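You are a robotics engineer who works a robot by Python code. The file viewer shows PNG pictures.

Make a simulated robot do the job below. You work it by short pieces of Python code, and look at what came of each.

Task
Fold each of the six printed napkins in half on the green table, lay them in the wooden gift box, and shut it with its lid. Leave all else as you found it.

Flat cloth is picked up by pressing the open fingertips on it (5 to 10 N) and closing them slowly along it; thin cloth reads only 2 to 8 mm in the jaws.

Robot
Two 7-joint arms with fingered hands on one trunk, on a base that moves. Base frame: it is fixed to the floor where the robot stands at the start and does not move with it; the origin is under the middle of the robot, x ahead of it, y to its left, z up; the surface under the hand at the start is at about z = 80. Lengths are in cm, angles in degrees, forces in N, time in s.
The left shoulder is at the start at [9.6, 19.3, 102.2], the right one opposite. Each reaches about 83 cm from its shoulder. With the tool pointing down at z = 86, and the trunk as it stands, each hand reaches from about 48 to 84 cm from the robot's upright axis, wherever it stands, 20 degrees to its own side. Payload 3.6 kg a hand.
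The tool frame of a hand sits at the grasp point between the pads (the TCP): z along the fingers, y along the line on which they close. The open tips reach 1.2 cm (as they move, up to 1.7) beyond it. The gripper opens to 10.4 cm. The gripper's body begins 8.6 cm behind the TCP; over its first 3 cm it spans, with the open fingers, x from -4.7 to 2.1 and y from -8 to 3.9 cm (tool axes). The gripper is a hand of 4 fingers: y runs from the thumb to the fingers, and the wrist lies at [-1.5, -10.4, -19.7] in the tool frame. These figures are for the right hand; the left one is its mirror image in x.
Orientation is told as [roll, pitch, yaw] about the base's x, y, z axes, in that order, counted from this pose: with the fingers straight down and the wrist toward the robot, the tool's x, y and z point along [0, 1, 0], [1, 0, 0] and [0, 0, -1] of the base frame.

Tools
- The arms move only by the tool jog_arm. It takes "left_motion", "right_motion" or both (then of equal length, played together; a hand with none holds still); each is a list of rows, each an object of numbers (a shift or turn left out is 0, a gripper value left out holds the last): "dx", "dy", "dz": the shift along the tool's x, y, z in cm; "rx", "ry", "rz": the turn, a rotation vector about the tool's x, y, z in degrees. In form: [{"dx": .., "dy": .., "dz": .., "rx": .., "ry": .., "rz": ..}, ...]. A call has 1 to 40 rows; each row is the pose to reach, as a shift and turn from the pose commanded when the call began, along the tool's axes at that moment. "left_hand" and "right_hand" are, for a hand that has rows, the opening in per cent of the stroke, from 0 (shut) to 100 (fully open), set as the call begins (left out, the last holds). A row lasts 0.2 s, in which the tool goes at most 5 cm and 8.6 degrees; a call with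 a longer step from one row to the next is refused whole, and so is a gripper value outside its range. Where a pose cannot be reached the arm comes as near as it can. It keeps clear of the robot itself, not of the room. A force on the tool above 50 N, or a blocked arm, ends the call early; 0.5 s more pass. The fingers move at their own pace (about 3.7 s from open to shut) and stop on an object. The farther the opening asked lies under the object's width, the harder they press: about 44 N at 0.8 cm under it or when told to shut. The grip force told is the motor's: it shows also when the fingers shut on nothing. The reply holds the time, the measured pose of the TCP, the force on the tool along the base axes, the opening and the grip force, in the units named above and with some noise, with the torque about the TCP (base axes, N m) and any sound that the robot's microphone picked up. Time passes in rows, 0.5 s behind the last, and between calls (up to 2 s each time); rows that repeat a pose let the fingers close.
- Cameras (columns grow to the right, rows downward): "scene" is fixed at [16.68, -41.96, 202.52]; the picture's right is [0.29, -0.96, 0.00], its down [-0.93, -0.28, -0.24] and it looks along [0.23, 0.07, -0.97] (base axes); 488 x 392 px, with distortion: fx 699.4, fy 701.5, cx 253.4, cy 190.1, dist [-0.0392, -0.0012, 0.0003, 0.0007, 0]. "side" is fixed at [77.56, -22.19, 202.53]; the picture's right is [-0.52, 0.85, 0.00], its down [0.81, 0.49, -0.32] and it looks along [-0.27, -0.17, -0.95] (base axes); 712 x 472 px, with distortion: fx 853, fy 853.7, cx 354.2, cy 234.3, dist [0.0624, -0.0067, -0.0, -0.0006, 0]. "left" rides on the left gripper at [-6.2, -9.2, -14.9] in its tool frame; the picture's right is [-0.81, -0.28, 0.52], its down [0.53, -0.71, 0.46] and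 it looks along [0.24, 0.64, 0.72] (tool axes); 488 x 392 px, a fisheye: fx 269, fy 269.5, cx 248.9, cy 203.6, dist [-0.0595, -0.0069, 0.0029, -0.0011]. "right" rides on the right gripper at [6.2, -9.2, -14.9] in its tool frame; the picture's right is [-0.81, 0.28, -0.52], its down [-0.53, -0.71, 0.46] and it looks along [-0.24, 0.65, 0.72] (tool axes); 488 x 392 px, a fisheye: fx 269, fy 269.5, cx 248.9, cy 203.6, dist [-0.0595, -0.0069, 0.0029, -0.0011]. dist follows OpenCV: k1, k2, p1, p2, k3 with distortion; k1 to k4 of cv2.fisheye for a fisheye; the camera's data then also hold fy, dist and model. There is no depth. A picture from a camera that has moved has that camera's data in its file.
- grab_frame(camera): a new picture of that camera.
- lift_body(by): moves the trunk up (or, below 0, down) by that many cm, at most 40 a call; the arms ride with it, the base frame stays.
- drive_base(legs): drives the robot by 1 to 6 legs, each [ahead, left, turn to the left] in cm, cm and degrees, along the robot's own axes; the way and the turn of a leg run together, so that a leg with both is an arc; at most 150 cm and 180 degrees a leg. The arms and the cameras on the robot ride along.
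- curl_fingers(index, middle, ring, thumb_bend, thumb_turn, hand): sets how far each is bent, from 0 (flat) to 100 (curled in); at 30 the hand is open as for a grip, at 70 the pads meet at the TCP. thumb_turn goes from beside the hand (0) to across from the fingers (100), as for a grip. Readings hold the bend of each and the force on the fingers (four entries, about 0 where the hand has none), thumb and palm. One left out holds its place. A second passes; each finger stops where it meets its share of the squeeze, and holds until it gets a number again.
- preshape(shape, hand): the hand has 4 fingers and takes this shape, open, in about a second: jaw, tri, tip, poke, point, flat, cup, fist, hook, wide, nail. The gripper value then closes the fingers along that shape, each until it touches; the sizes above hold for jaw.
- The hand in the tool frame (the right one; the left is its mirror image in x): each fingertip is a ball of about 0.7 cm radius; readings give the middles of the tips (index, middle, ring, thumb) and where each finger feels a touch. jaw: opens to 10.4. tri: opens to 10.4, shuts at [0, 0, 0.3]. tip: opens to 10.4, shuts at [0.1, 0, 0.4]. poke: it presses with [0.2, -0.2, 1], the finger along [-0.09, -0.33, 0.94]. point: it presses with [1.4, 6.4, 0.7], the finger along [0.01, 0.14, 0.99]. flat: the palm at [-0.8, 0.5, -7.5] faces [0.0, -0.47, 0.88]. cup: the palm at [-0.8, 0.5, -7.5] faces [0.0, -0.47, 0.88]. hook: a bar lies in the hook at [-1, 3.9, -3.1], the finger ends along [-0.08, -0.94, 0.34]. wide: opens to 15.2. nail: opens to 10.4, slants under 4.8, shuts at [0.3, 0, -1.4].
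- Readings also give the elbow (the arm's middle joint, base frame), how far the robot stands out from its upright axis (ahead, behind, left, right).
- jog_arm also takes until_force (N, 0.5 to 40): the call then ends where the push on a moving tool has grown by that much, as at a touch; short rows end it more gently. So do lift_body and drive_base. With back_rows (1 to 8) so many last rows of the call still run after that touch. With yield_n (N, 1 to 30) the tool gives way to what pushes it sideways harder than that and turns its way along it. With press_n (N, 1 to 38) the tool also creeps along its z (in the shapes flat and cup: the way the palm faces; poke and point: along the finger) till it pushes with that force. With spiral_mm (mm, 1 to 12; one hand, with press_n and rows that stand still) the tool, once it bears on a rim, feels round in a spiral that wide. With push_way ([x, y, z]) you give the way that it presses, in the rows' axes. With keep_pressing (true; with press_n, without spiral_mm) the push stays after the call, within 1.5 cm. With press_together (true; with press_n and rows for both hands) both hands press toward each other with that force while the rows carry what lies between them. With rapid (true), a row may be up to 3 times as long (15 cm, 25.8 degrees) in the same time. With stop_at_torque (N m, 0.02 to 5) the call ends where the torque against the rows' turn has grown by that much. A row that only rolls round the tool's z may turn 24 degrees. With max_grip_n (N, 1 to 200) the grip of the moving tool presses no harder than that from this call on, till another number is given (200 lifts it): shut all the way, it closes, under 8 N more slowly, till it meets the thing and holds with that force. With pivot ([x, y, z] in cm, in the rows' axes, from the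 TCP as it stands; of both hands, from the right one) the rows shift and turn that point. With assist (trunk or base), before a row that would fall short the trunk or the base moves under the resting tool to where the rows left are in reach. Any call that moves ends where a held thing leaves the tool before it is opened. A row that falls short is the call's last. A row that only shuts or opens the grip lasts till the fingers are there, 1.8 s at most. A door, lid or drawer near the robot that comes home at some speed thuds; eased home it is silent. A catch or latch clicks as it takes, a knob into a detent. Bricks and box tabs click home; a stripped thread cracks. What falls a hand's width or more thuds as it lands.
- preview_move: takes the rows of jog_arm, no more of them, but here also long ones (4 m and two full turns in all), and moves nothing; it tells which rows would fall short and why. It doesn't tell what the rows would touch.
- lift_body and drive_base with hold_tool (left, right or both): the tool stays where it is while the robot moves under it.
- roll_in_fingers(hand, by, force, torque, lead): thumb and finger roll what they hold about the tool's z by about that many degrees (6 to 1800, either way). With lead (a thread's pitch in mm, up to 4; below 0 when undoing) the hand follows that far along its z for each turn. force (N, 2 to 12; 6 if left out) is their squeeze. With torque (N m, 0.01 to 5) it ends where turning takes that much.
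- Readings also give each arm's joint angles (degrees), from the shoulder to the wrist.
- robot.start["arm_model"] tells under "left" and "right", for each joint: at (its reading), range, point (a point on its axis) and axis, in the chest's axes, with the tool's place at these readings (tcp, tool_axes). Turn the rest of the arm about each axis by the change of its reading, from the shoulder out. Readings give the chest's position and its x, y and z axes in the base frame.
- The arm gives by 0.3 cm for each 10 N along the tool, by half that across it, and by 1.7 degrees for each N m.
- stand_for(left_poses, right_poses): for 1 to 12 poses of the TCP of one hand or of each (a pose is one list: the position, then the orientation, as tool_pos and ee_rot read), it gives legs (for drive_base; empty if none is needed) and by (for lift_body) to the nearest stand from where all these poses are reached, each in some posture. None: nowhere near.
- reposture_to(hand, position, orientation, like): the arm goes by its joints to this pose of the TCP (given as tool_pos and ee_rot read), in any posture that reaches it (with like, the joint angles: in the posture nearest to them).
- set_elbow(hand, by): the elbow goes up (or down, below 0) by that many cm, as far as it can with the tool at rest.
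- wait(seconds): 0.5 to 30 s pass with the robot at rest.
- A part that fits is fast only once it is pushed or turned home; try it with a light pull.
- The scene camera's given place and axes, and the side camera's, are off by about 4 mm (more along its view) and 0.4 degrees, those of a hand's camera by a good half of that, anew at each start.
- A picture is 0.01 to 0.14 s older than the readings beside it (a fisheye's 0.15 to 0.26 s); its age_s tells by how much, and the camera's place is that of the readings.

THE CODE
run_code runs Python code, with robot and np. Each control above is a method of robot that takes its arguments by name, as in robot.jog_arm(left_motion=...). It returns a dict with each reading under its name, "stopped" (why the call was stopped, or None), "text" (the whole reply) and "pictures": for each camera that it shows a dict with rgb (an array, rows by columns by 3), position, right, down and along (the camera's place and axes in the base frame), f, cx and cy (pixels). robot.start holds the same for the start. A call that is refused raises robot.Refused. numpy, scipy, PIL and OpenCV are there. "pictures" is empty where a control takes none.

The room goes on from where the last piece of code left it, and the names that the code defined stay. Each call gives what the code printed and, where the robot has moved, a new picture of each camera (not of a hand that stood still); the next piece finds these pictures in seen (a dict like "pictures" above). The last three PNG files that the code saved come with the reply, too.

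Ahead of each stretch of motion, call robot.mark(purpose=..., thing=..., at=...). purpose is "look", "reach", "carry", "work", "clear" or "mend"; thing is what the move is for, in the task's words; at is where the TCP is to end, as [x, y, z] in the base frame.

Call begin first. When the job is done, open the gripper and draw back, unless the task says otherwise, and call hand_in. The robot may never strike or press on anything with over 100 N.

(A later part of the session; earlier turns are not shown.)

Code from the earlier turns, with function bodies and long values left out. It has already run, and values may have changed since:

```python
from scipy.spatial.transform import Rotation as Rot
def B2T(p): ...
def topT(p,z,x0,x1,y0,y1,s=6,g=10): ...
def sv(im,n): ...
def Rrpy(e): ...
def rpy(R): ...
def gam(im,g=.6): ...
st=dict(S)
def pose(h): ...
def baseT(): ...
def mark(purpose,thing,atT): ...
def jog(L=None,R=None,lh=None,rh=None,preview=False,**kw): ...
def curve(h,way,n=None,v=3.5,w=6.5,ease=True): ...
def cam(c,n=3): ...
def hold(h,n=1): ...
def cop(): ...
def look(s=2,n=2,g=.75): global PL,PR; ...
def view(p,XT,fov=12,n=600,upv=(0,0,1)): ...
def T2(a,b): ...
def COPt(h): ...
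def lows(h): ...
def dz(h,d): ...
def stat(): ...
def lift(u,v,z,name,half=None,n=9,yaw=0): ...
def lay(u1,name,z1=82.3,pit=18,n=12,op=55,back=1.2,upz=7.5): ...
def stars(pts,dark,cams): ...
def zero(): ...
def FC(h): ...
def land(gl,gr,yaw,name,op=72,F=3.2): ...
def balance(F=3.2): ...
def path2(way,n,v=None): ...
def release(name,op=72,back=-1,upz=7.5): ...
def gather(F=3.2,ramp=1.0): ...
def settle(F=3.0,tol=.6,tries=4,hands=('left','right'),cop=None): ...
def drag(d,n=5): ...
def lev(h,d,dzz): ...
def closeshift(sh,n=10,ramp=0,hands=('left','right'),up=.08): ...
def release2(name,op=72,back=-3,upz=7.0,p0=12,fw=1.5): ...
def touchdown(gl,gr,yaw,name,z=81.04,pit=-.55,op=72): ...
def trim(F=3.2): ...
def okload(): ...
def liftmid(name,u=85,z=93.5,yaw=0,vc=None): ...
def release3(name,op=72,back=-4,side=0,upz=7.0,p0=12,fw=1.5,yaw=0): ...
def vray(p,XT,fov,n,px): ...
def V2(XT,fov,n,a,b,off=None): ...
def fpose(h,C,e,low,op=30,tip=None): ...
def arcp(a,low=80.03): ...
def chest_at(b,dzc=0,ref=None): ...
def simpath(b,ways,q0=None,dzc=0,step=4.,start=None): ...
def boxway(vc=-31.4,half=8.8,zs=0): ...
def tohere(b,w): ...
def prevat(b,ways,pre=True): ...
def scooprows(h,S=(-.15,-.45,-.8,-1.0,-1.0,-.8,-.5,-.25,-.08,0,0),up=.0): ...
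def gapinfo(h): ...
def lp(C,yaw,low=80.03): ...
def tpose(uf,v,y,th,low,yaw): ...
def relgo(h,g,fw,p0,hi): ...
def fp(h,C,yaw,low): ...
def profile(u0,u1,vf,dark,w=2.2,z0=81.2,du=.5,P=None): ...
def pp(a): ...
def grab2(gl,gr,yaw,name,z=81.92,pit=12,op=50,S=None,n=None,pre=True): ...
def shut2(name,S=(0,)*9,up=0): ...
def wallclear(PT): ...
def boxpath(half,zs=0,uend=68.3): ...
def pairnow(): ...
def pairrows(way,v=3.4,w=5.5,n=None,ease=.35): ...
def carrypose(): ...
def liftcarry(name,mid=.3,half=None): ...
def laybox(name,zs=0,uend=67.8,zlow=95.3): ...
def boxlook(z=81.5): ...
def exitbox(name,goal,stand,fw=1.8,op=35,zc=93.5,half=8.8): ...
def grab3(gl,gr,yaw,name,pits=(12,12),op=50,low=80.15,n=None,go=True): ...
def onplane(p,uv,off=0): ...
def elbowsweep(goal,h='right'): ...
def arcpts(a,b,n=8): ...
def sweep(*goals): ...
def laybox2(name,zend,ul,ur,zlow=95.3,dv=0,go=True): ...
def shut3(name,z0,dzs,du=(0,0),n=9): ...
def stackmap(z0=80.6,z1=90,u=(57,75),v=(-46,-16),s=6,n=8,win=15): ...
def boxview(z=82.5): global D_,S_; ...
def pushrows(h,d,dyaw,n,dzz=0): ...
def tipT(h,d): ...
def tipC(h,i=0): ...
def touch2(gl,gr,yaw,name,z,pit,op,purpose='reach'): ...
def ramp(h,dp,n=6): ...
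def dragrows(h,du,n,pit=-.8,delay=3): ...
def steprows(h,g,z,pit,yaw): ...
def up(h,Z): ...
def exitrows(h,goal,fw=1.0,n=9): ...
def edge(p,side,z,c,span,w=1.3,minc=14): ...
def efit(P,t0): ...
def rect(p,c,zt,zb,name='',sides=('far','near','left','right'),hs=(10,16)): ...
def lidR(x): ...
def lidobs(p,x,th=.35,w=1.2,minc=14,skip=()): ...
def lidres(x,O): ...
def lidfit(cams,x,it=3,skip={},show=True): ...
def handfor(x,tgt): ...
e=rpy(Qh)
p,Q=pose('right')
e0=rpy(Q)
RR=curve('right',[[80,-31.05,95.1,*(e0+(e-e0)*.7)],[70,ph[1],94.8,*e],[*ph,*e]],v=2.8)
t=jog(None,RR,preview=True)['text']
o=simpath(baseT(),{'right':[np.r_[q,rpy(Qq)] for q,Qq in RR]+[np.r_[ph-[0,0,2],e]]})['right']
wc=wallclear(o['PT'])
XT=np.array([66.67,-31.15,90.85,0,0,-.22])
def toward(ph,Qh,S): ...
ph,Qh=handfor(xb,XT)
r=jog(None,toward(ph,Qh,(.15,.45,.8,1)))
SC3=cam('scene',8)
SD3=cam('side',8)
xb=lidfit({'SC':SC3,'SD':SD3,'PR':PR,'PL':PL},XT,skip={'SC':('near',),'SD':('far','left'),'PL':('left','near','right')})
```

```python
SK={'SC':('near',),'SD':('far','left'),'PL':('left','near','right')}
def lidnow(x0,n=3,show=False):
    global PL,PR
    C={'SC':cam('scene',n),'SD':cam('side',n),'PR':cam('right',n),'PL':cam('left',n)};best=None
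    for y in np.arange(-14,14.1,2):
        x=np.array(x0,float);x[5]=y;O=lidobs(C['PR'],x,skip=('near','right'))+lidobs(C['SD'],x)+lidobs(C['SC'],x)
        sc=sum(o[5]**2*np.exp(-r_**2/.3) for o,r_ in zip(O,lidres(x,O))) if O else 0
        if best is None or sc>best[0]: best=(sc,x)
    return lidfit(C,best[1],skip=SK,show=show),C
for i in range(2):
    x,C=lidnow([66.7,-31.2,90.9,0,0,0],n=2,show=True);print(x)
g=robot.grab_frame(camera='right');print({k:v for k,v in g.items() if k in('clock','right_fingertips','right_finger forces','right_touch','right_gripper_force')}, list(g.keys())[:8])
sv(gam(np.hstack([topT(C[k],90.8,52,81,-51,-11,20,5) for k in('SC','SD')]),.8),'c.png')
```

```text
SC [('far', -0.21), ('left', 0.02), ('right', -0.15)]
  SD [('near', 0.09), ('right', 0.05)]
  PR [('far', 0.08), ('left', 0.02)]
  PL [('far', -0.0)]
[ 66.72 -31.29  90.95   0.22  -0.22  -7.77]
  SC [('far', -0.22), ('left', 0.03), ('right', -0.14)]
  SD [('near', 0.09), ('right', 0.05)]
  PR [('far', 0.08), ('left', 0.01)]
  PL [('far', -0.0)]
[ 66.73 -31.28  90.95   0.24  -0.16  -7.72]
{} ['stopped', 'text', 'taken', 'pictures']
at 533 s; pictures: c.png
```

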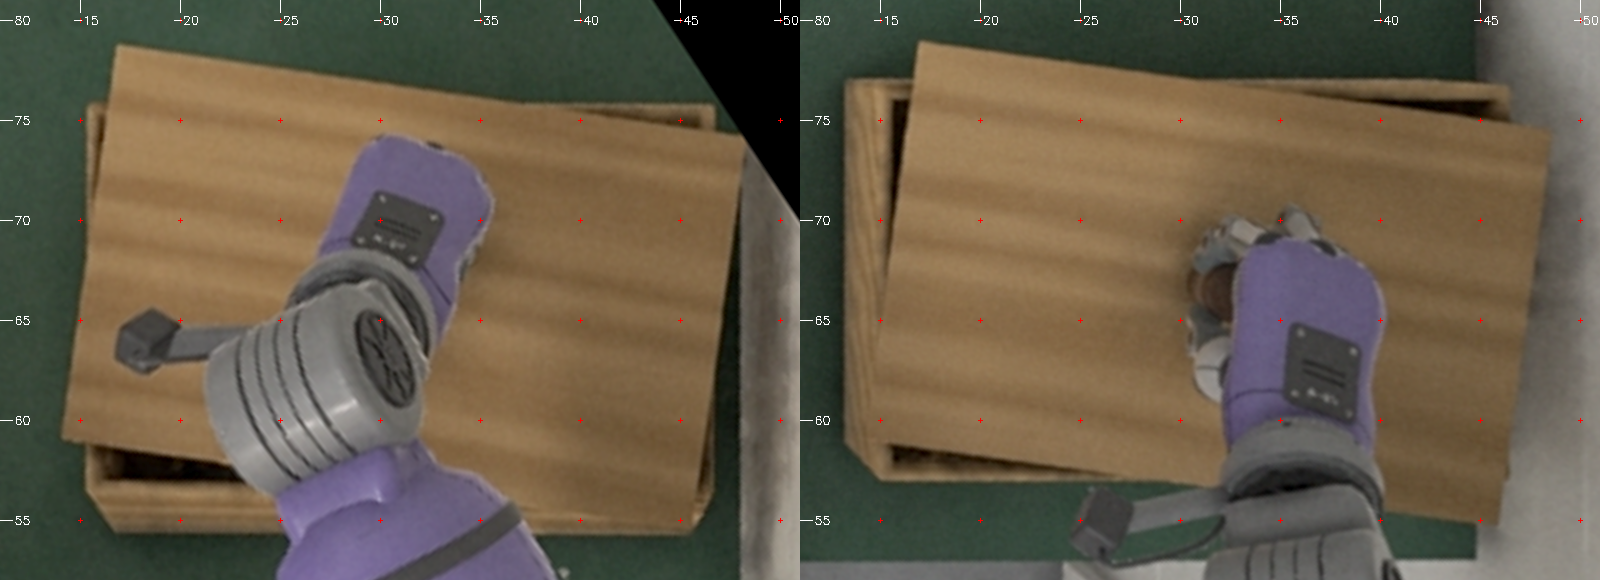

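```python
xb=np.array([66.73,-31.28,90.95,.22,-.2,-7.74]);XT=np.array([66.67,-31.17,90.62,0,0,-.25])
ph,Qh=handfor(xb,XT);print(ph,rpy(Qh));mark('mend','lid',ph)
S=(1-np.cos(np.pi*np.arange(1,9)/8))/2
r=jog(None,toward(ph,Qh,S));print(r['stopped']);stat();print(st['right_fingertips'],st['right_ft_torque'])
x,C=lidnow([66.7,-31.2,90.6,0,0,0],n=4,show=True);print(x)
sv(gam(np.vstack([np.hstack([topT(C[k],90.6,52,81,-51,-11,20,5) for k in kk]) for kk in(('SC','SD'),('PL','PR'))]),.8),'c.png')
```

```text
[ 66.58 -30.88  92.73] [ -1.16  -3.15 -12.8 ]
None
   left [80.08  4.67 96.93] [ -0.2  -8.2 -18.3] F [0.5 0.2 0.2] cop -3.0 lows [96.15 96.21 96.6  95.54] ff [0.0, 0.0, 0.0, 0.0, 0.0, 0.0]
   right [ 66.55 -30.91  92.79] [ -1.2  -3.1 -12.5] F [ 0.1 -0.1 -0.6] cop 0.4 lows [91.8  91.78 92.18 91.81] ff [13.3, 13.3, 0.0, 0.1, 20.2, 0.1]
[[0.69, 1.07, 0.33], [-1.1, 1.4, 0.41], [-2.71, 0.82, 0.01], [0.11, -1.63, 0.19]] [-0.03, 0.01, 0.01]
  SC [('far', -0.17), ('left', -0.03), ('right', -0.11)]
  SD [('near', 0.11), ('right', 0.16)]
  PR [('far', 0.04), ('near', -0.09), ('left', 0.08)]
  PL [('far', 0.04)]
[ 66.43 -31.18  90.53  -0.39  -2.3   -2.25]
at 535 s; pictures: scene, right, side, c.png
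```

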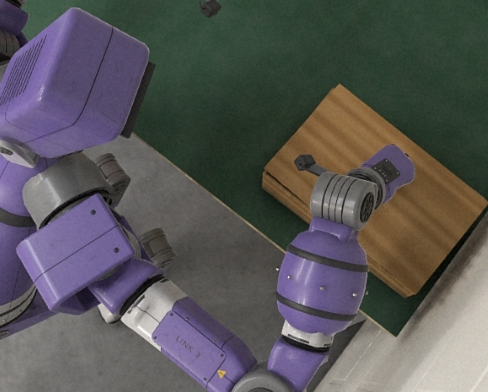

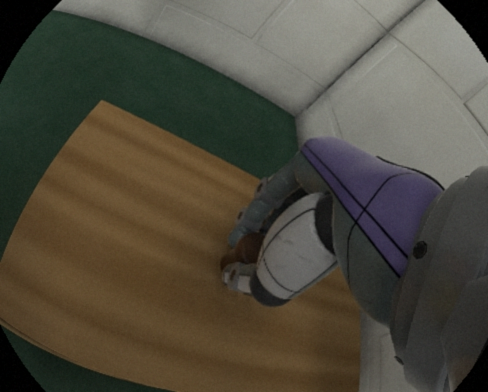

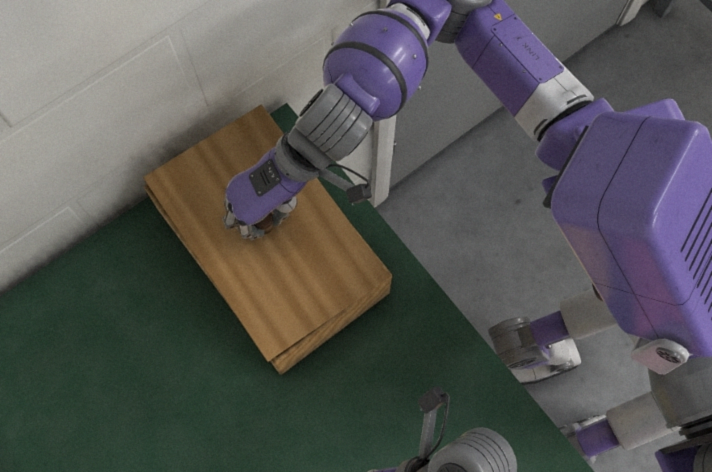

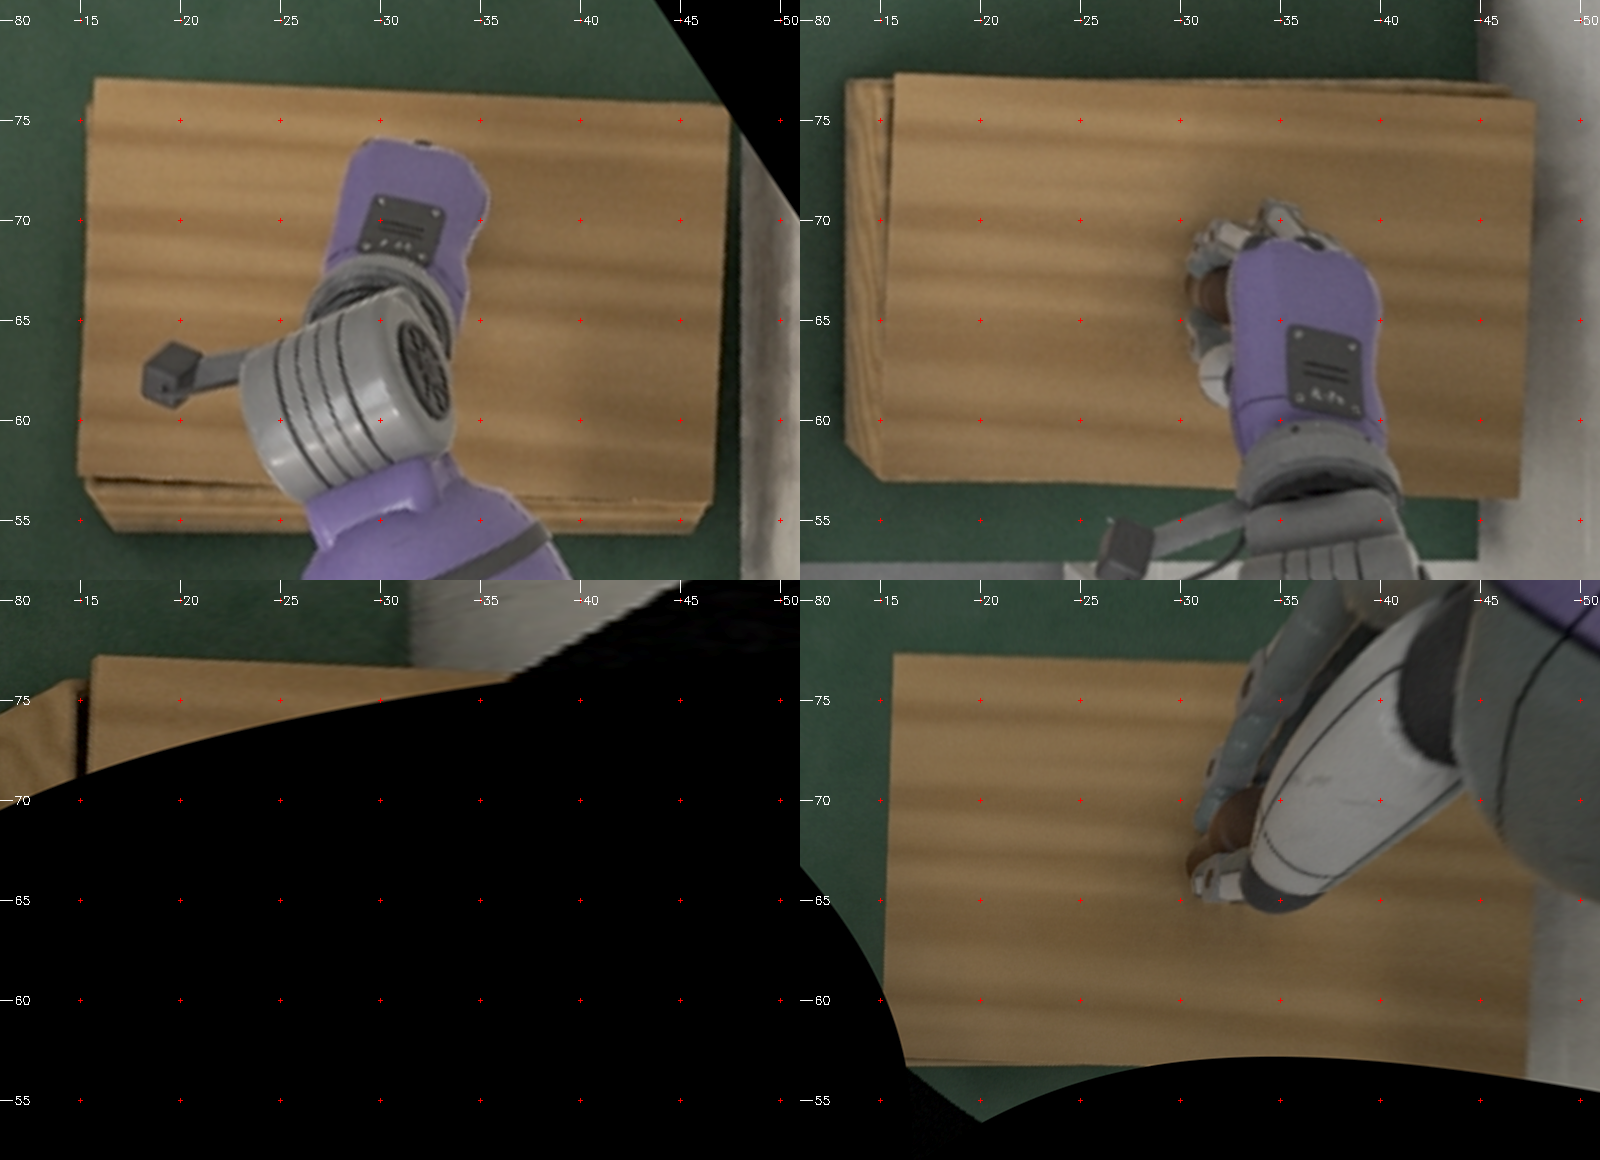

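```python
xb=np.array([66.62,-31.35,90.56,0,0,-2.25]);XT=np.array([66.66,-31.15,90.5,0,0,-.15])
ph,Qh=handfor(xb,XT);print(ph,rpy(Qh));mark('work','lid',ph-[0,0,.8])
r=jog(None,toward(ph,Qh,(.2,.5,.8,1)));print(r['stopped']);stat();print(st['right_fingertips'],st['right_ft_torque'])
x,C=lidnow([66.7,-31.2,90.5,0,0,0],n=4,show=True);print(x)
sv(gam(np.vstack([np.hstack([topT(C[k],90.5,52,81,-51,-11,20,5) for k in kk]) for kk in(('SC','SD'),('PL','PR'))]),.8),'c.png')
```

```text
[ 66.57 -30.71  92.73] [ -1.2  -3.1 -10.4]
None
   left [80.09  4.67 96.94] [ -0.2  -8.2 -18.3] F [0.4 0.3 0.2] cop -2.3 lows [96.16 96.22 96.61 95.55] ff [0.0, 0.0, 0.0, 0.0, 0.1, 0.0]
   right [ 66.57 -30.68  92.78] [ -1.2  -3.2 -10.8] F [-0.1  0.5 -0.1] cop -1.9 lows [91.8  91.77 92.17 91.84] ff [12.8, 12.4, 0.0, 0.0, 20.0, 0.1]
[[0.69, 1.07, 0.33], [-1.1, 1.4, 0.41], [-2.71, 0.82, 0.01], [0.2, -1.57, 0.15]] [-0.01, 0.05, 0.0]
  SC [('far', -0.17), ('left', -0.02), ('right', -0.16)]
  SD [('near', 0.12), ('right', 0.08)]
  PR [('far', 0.04), ('near', -0.23), ('left', 0.07)]
  PL [('far', 0.06)]
[ 66.48 -31.01  90.64  -0.27  -1.04  -2.56]
at 536 s; pictures: scene, side, c.png
```

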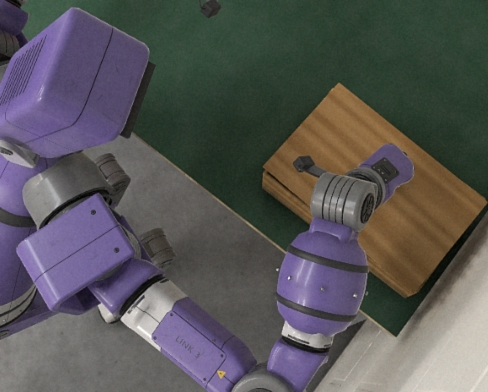

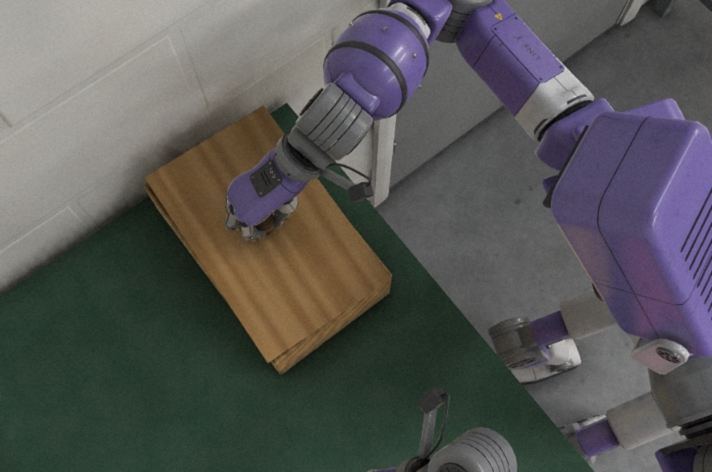

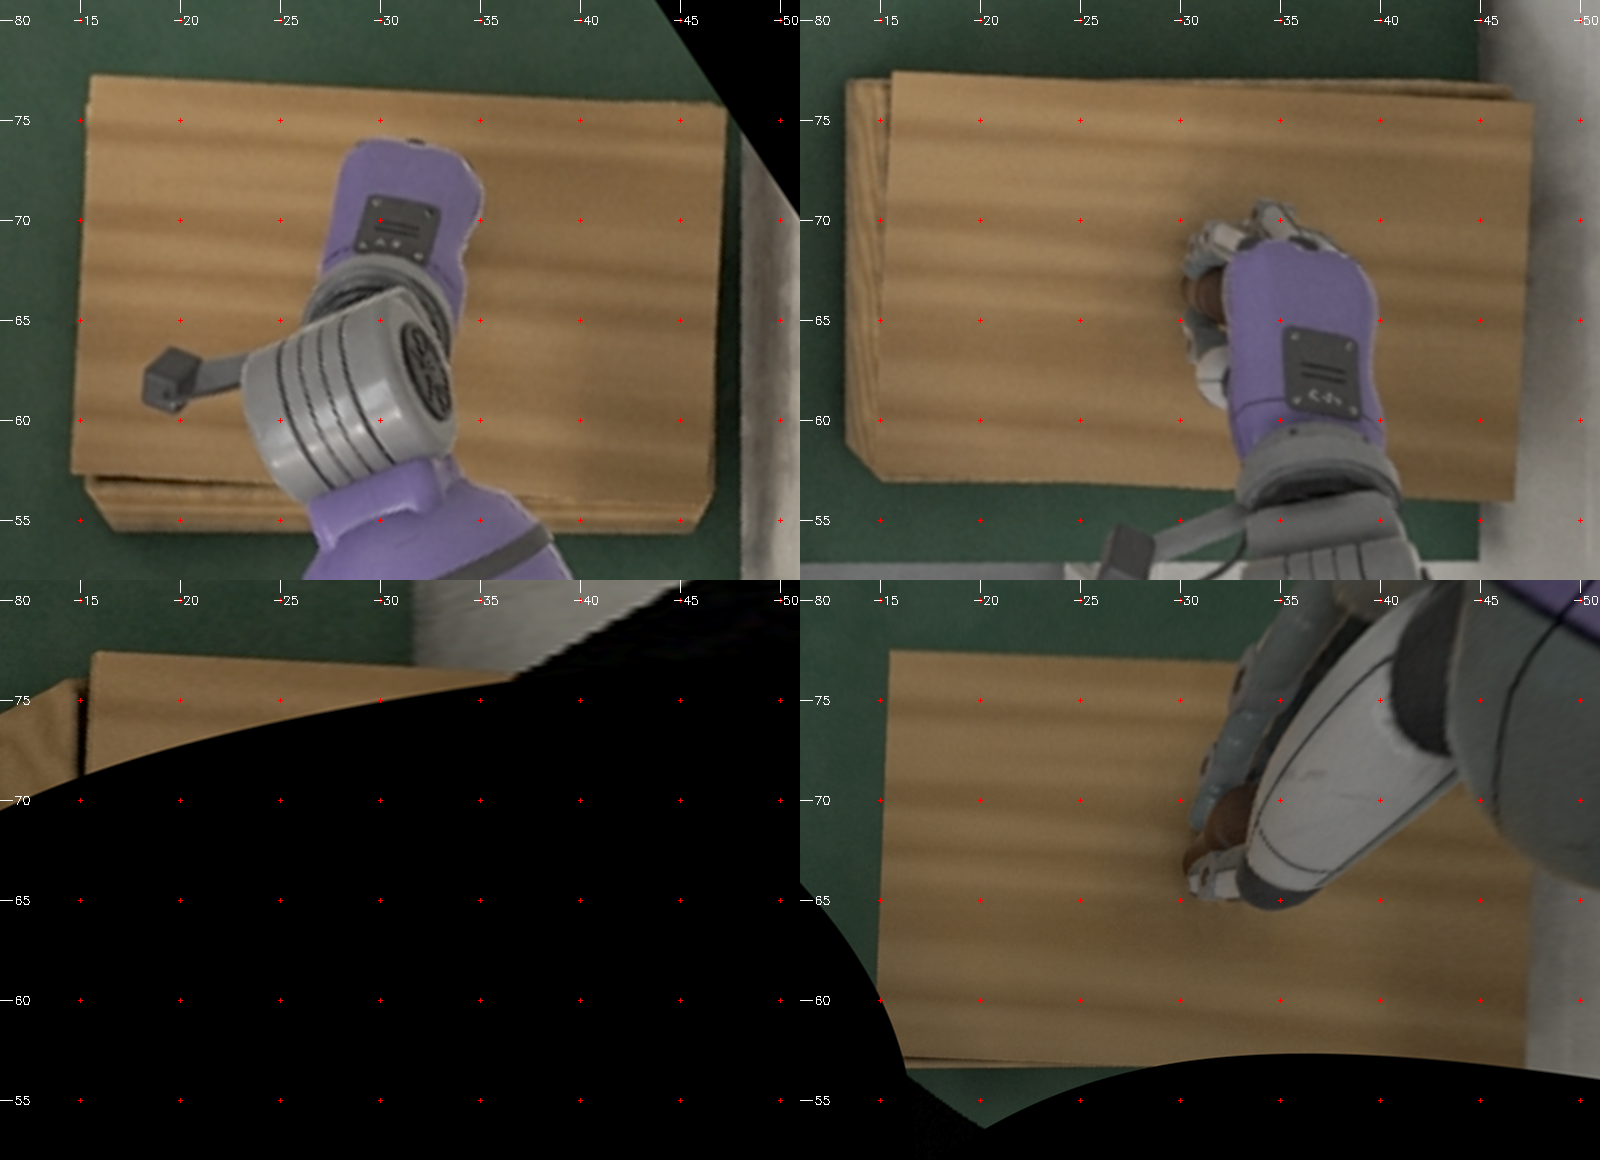

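```python
p,Q=pose('right');mark('mend','lid',[66.58,-30.82,93.05])
r=jog(None,toward(np.array([66.6,-30.8,93.08]),Rrpy([-1.15,-3.15,-12.6]),(.3,.7,1)));print(r['stopped']);stat();print(st['right_fingertips'],st['right_ft_torque'])
x,C=lidnow([66.7,-31.2,90.9,0,0,0],n=4,show=True);print(x)
sv(gam(np.vstack([np.hstack([topT(C[k],90.9,52,81,-51,-11,20,5) for k in kk]) for kk in(('SC','SD'),('PL','PR'))]),.8),'c.png')
```

```text
None
   left [80.09  4.65 96.93] [ -0.2  -8.2 -18.3] F [0.6 0.2 0.1] cop -2.3 lows [96.15 96.21 96.6  95.54] ff [0.0, 0.1, 0.0, 0.1, 0.0, 0.0]
   right [ 66.65 -30.78  92.94] [ -1.2  -3.  -12.5] F [ 0.2  0.1 -3.1] cop 1.0 lows [91.95 91.93 92.33 92.  ] ff [12.7, 12.2, 0.0, 0.0, 19.6, 0.0]
[[0.69, 1.07, 0.33], [-1.1, 1.4, 0.41], [-2.71, 0.82, 0.01], [0.2, -1.57, 0.15]] [-0.02, -0.01, -0.02]
  SC [('far', -0.1), ('left', -0.04), ('right', -0.14)]
  SD [('near', 0.17), ('right', 0.08)]
  PR [('far', 0.04), ('near', -0.29), ('left', 0.15)]
  PL [('far', 0.01)]
[ 66.48 -31.11  90.87   0.52  -0.9   -4.01]
at 537 s; pictures: scene, side, c.png
```

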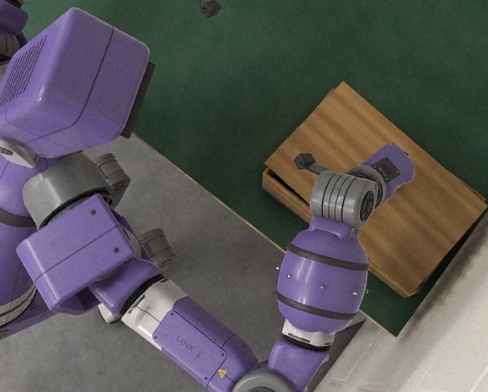

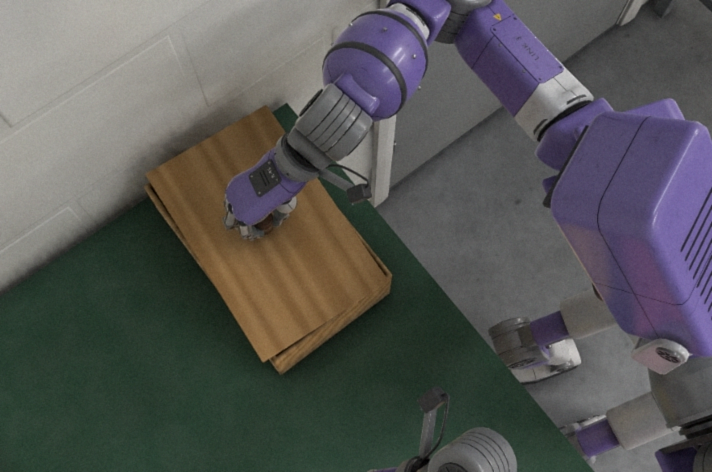

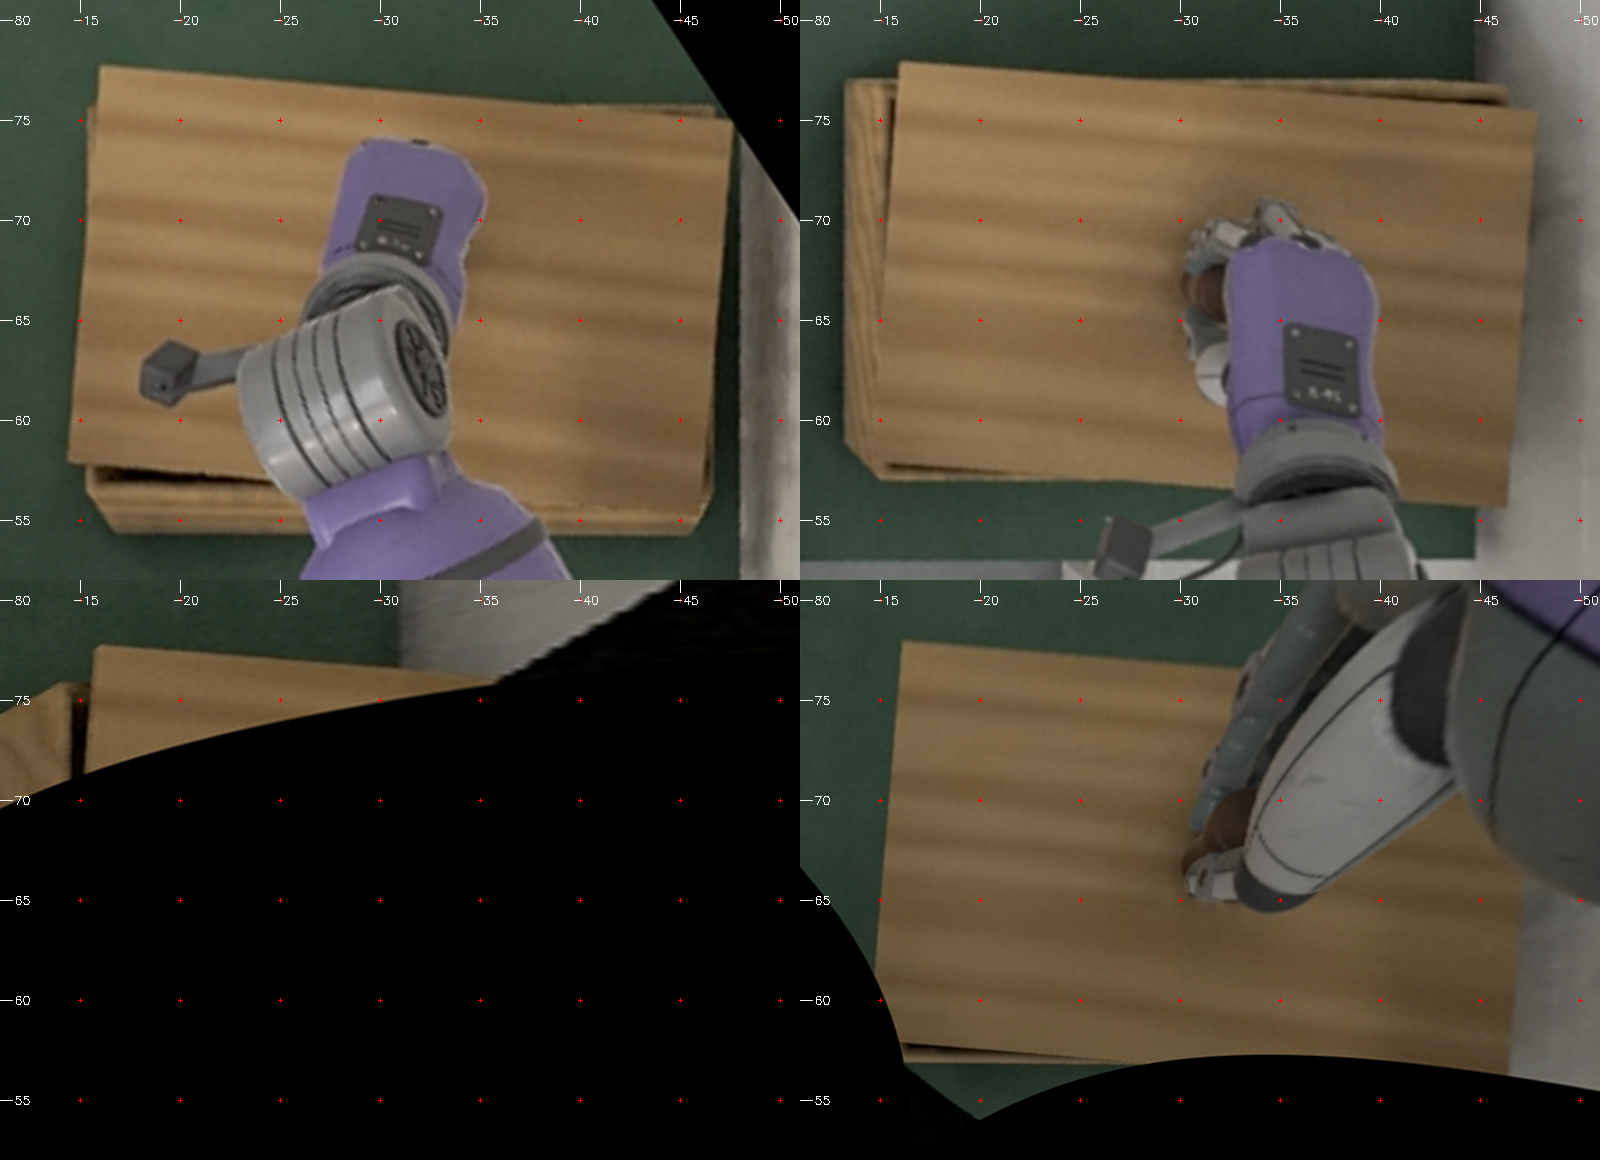

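```python
xb=np.array([66.62,-31.13,90.85,.3,-.3,-4.0]);XT=np.array([66.66,-31.15,90.9,0,0,-.2])
ph,Qh=handfor(xb,XT);print(ph,rpy(Qh))
S=(1-np.cos(np.pi*np.arange(1,8)/7))/2
r=jog(None,toward(ph,Qh,S));print(r['stopped']);stat();print(st['right_fingertips'],st['right_ft_torque'])
x,C=lidnow([66.7,-31.2,90.9,0,0,0],n=4,show=True);print(x)
sv(gam(np.vstack([np.hstack([topT(C[k],90.9,52,81,-51,-11,20,5) for k in kk]) for kk in(('SC','SD'),('PL','PR'))]),.8),'c.png')
```

```text
[ 66.68 -30.79  92.99] [-1.54 -2.75 -8.68]
None
   left [80.09  4.65 96.93] [ -0.2  -8.2 -18.3] F [0.5 0.2 0. ] cop -1.6 lows [96.15 96.21 96.6  95.54] ff [0.1, 0.0, 0.0, 0.2, 0.1, 0.0]
   right [ 66.67 -30.81  92.98] [-1.5 -2.7 -8.8] F [ 0.1  0.4 -3.2] cop 0.1 lows [91.98 91.98 92.38 91.93] ff [13.0, 14.5, 0.1, 0.1, 21.0, 0.0]
[[0.69, 1.07, 0.33], [-0.86, 1.37, 0.39], [-2.71, 0.82, 0.01], [0.23, -1.71, 0.26]] [-0.02, 0.01, -0.02]
  SC [('far', -0.22), ('left', 0.02), ('right', -0.15)]
  SD [('near', 0.08), ('right', 0.15)]
  PR [('far', 0.1), ('near', 0.04), ('left', 0.0)]
  PL [('far', -0.02)]
[ 66.58 -31.08  90.7    1.11  -0.67  -0.92]
at 539 s; pictures: scene, right, side, c.png
```

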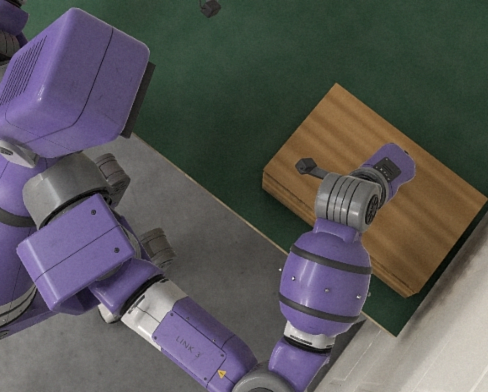

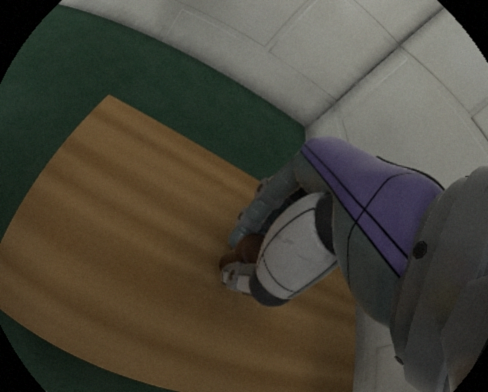

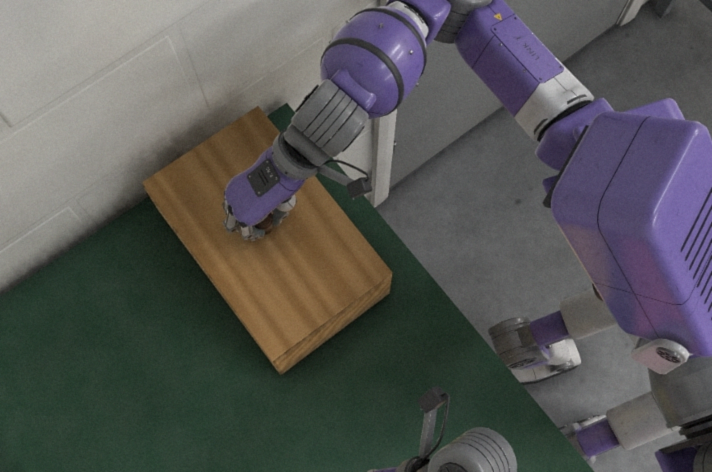

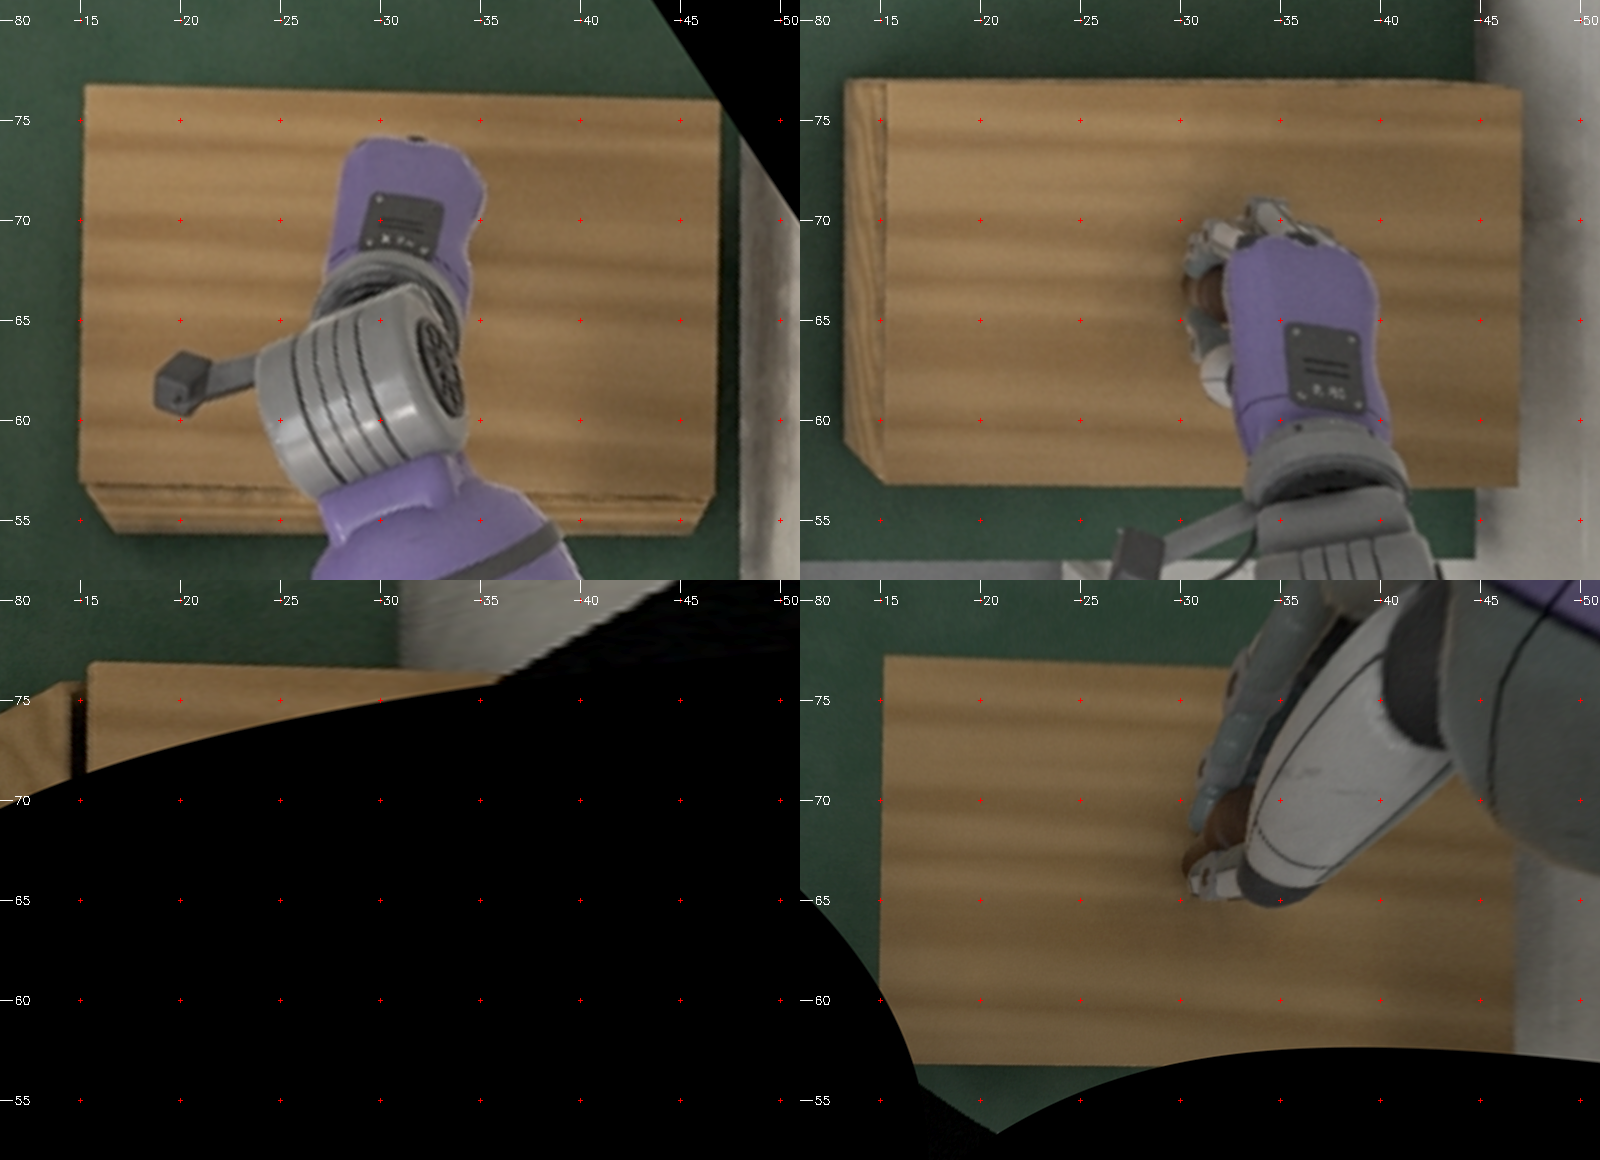

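```python
xb=np.array([66.66,-31.08,90.75,.9,-.3,-.92]);XT=np.array([66.66,-31.13,90.8,0,0,-.15])
ph,Qh=handfor(xb,XT);print(ph,rpy(Qh));mark('carry','lid',ph-[0,0,1.0])
RR=toward(ph,Qh,(.25,.7,1))+[(ph-[0,0,d],Qh) for d in(.2,.45,.7,.9,1.1,1.25,1.4)]
r=jog(None,RR,until_force=6);print(r['stopped'],r.get('sound'));stat();print(st['right_fingertips'],st['right_ft_torque']);print(r['text'][:200], r['text'][-300:])
x,C=lidnow([66.7,-31.2,90.0,0,0,0],n=4,show=True);print(x)
sv(gam(np.vstack([np.hstack([topT(C[k],89.8,52,81,-51,-11,20,5) for k in kk]) for kk in(('SC','SD'),('PL','PR'))]),.8),'c.png')
```

```text
[ 66.68 -30.83  93.03] [-2.43 -2.53 -7.99]
stopped in row 10 (right hand): the force on the tool changed by as much as was asked; the commanded pose now lies on the row's line, as far along as the tool got None
   left [80.08  4.66 96.93] [ -0.2  -8.2 -18.3] F [0.2 0.3 0. ] cop -0.5 lows [96.15 96.21 96.6  95.54] ff [0.0, 0.0, 0.0, 0.1, 0.0, 0.0]
   right [ 66.7  -30.83  92.01] [-2.3 -2.8 -7.9] F [ 0.2  0.1 -1.6] cop 1.4 lows [91.01 91.02 91.45 90.96] ff [12.8, 14.6, 0.0, 0.0, 21.3, 0.0]
[[0.69, 1.07, 0.33], [-0.86, 1.37, 0.39], [-2.71, 0.82, 0.01], [0.23, -1.71, 0.26]] [-0.04, -0.01, -0.02]
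clock: 541.8
left_tool_pos: [76.43, -24.35, 96.93]
left_ee_rot: [-0.2, -8.2, -39.3]
left_contact_force: [0.3, 0.2, 0.0]
left_ft_torque: [-0.02, 0.03, -0.05]
left_opening: 3.57
left_gripper_force: 0.0
 56.0]
chest position: [36.45, -0.83, 103.37]
chest axes: [[0.6201, -0.5065, -0.5991], [0.6326, 0.7744, 0.0001], [0.4639, -0.379, 0.8007]]
stopped in row 10 (right hand): the force on the tool changed by as much as was asked; the commanded pose now lies on the row's line, as far along as the tool got
  SC [('far', -0.19), ('left', -0.01), ('right', -0.13)]
  SD [('near', 0.11), ('right', 0.17)]
  PR [('far', 0.07), ('near', -0.01), ('left', 0.03)]
  PL [('far', 0.01)]
[ 66.61 -31.12  89.74  -0.38  -1.36  -0.36]
at 542 s; pictures: scene, right, side, c.png
```

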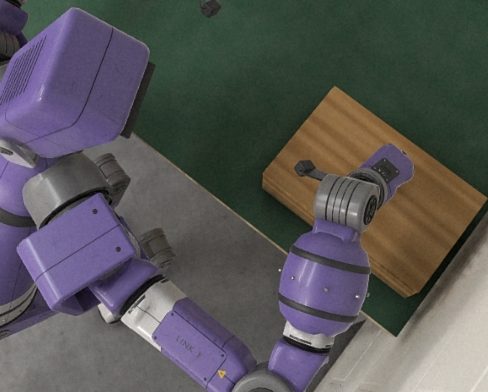

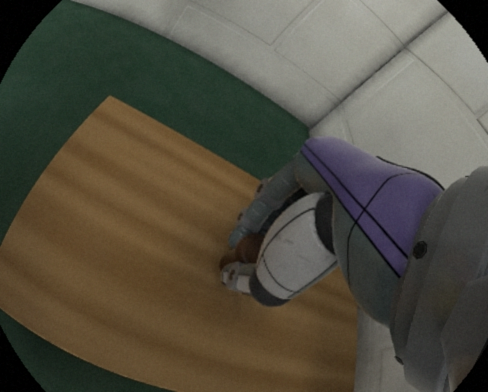

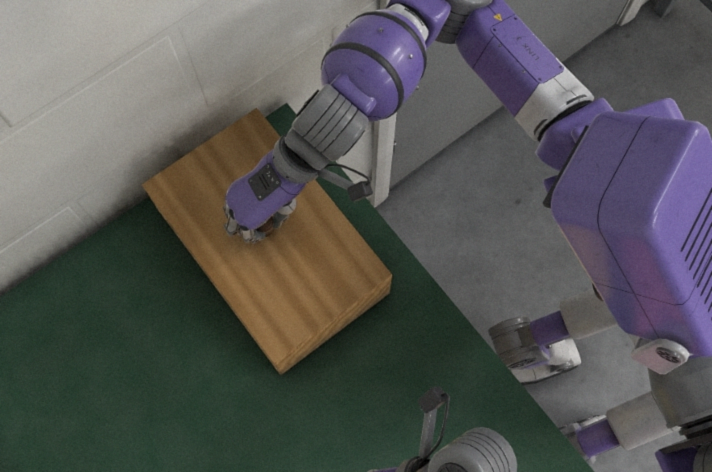

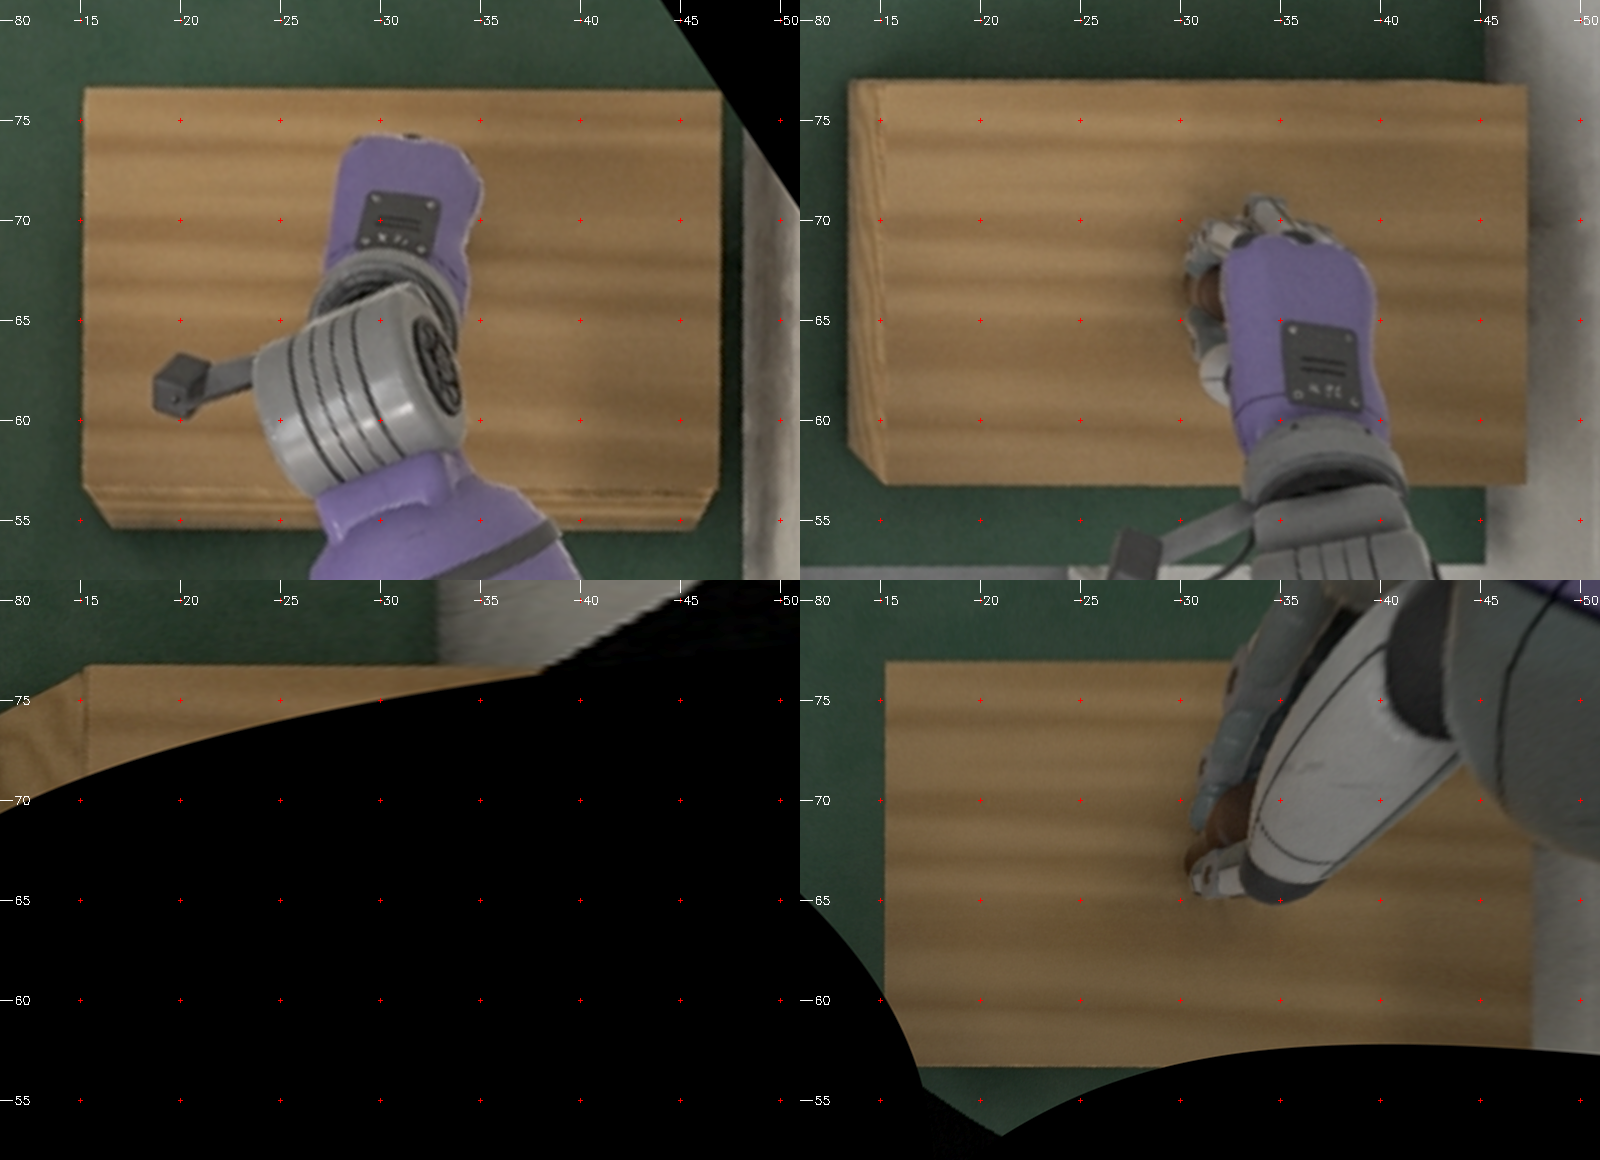

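```python
mark('work','lid',pose('right')[0])
r=jog(None,hold('right',3),press_n=9);print(r['stopped'],r['text'][-200:]);stat();print(st['right_fingertips'])
x,C=lidnow([66.7,-31.2,89.8,0,0,0],n=4,show=True);print(x)
sv(gam(np.hstack([view(C['PL'],[74,-15.2,88],12,480),view(C['SC'],[56.6,-42,88],16,480),view(C['SD'],[66,-15.2,88],24,480)]),.7),'c.png')
```

```text
None  heading: [30.17, 4.03, -39.4]
stands out: [60.0, 29.0, 43.0, 56.0]
chest position: [36.43, -0.78, 103.38]
chest axes: [[0.6202, -0.5069, -0.5986], [0.6326, 0.7744, -0.0002], [0.4637, -0.3786, 0.801]]
   left [80.06  4.69 96.95] [ -0.2  -8.2 -18.3] F [0.5 0.5 0.1] cop -1.4 lows [96.17 96.23 96.62 95.56] ff [0.0, 0.0, 0.0, 0.0, 0.0, 0.0]
   right [ 66.64 -30.79  91.96] [-2.3 -3.1 -7.9] F [0.3 0.3 6.5] cop 0.0 lows [90.96 90.98 91.4  90.9 ] ff [12.8, 14.9, 0.0, 0.0, 21.4, 0.1]
[[0.69, 1.07, 0.33], [-0.86, 1.37, 0.39], [-2.71, 0.82, 0.01], [0.23, -1.71, 0.26]]
  SC [('far', -0.22), ('left', 0.0), ('right', -0.15)]
  SD [('near', 0.08), ('right', 0.15)]
  PR [('far', 0.09), ('near', 0.04), ('left', 0.02)]
  PL [('far', -0.01)]
[ 66.6  -31.12  89.74  -0.38  -0.96  -0.33]
at 543 s; pictures: scene, side, c.png
```

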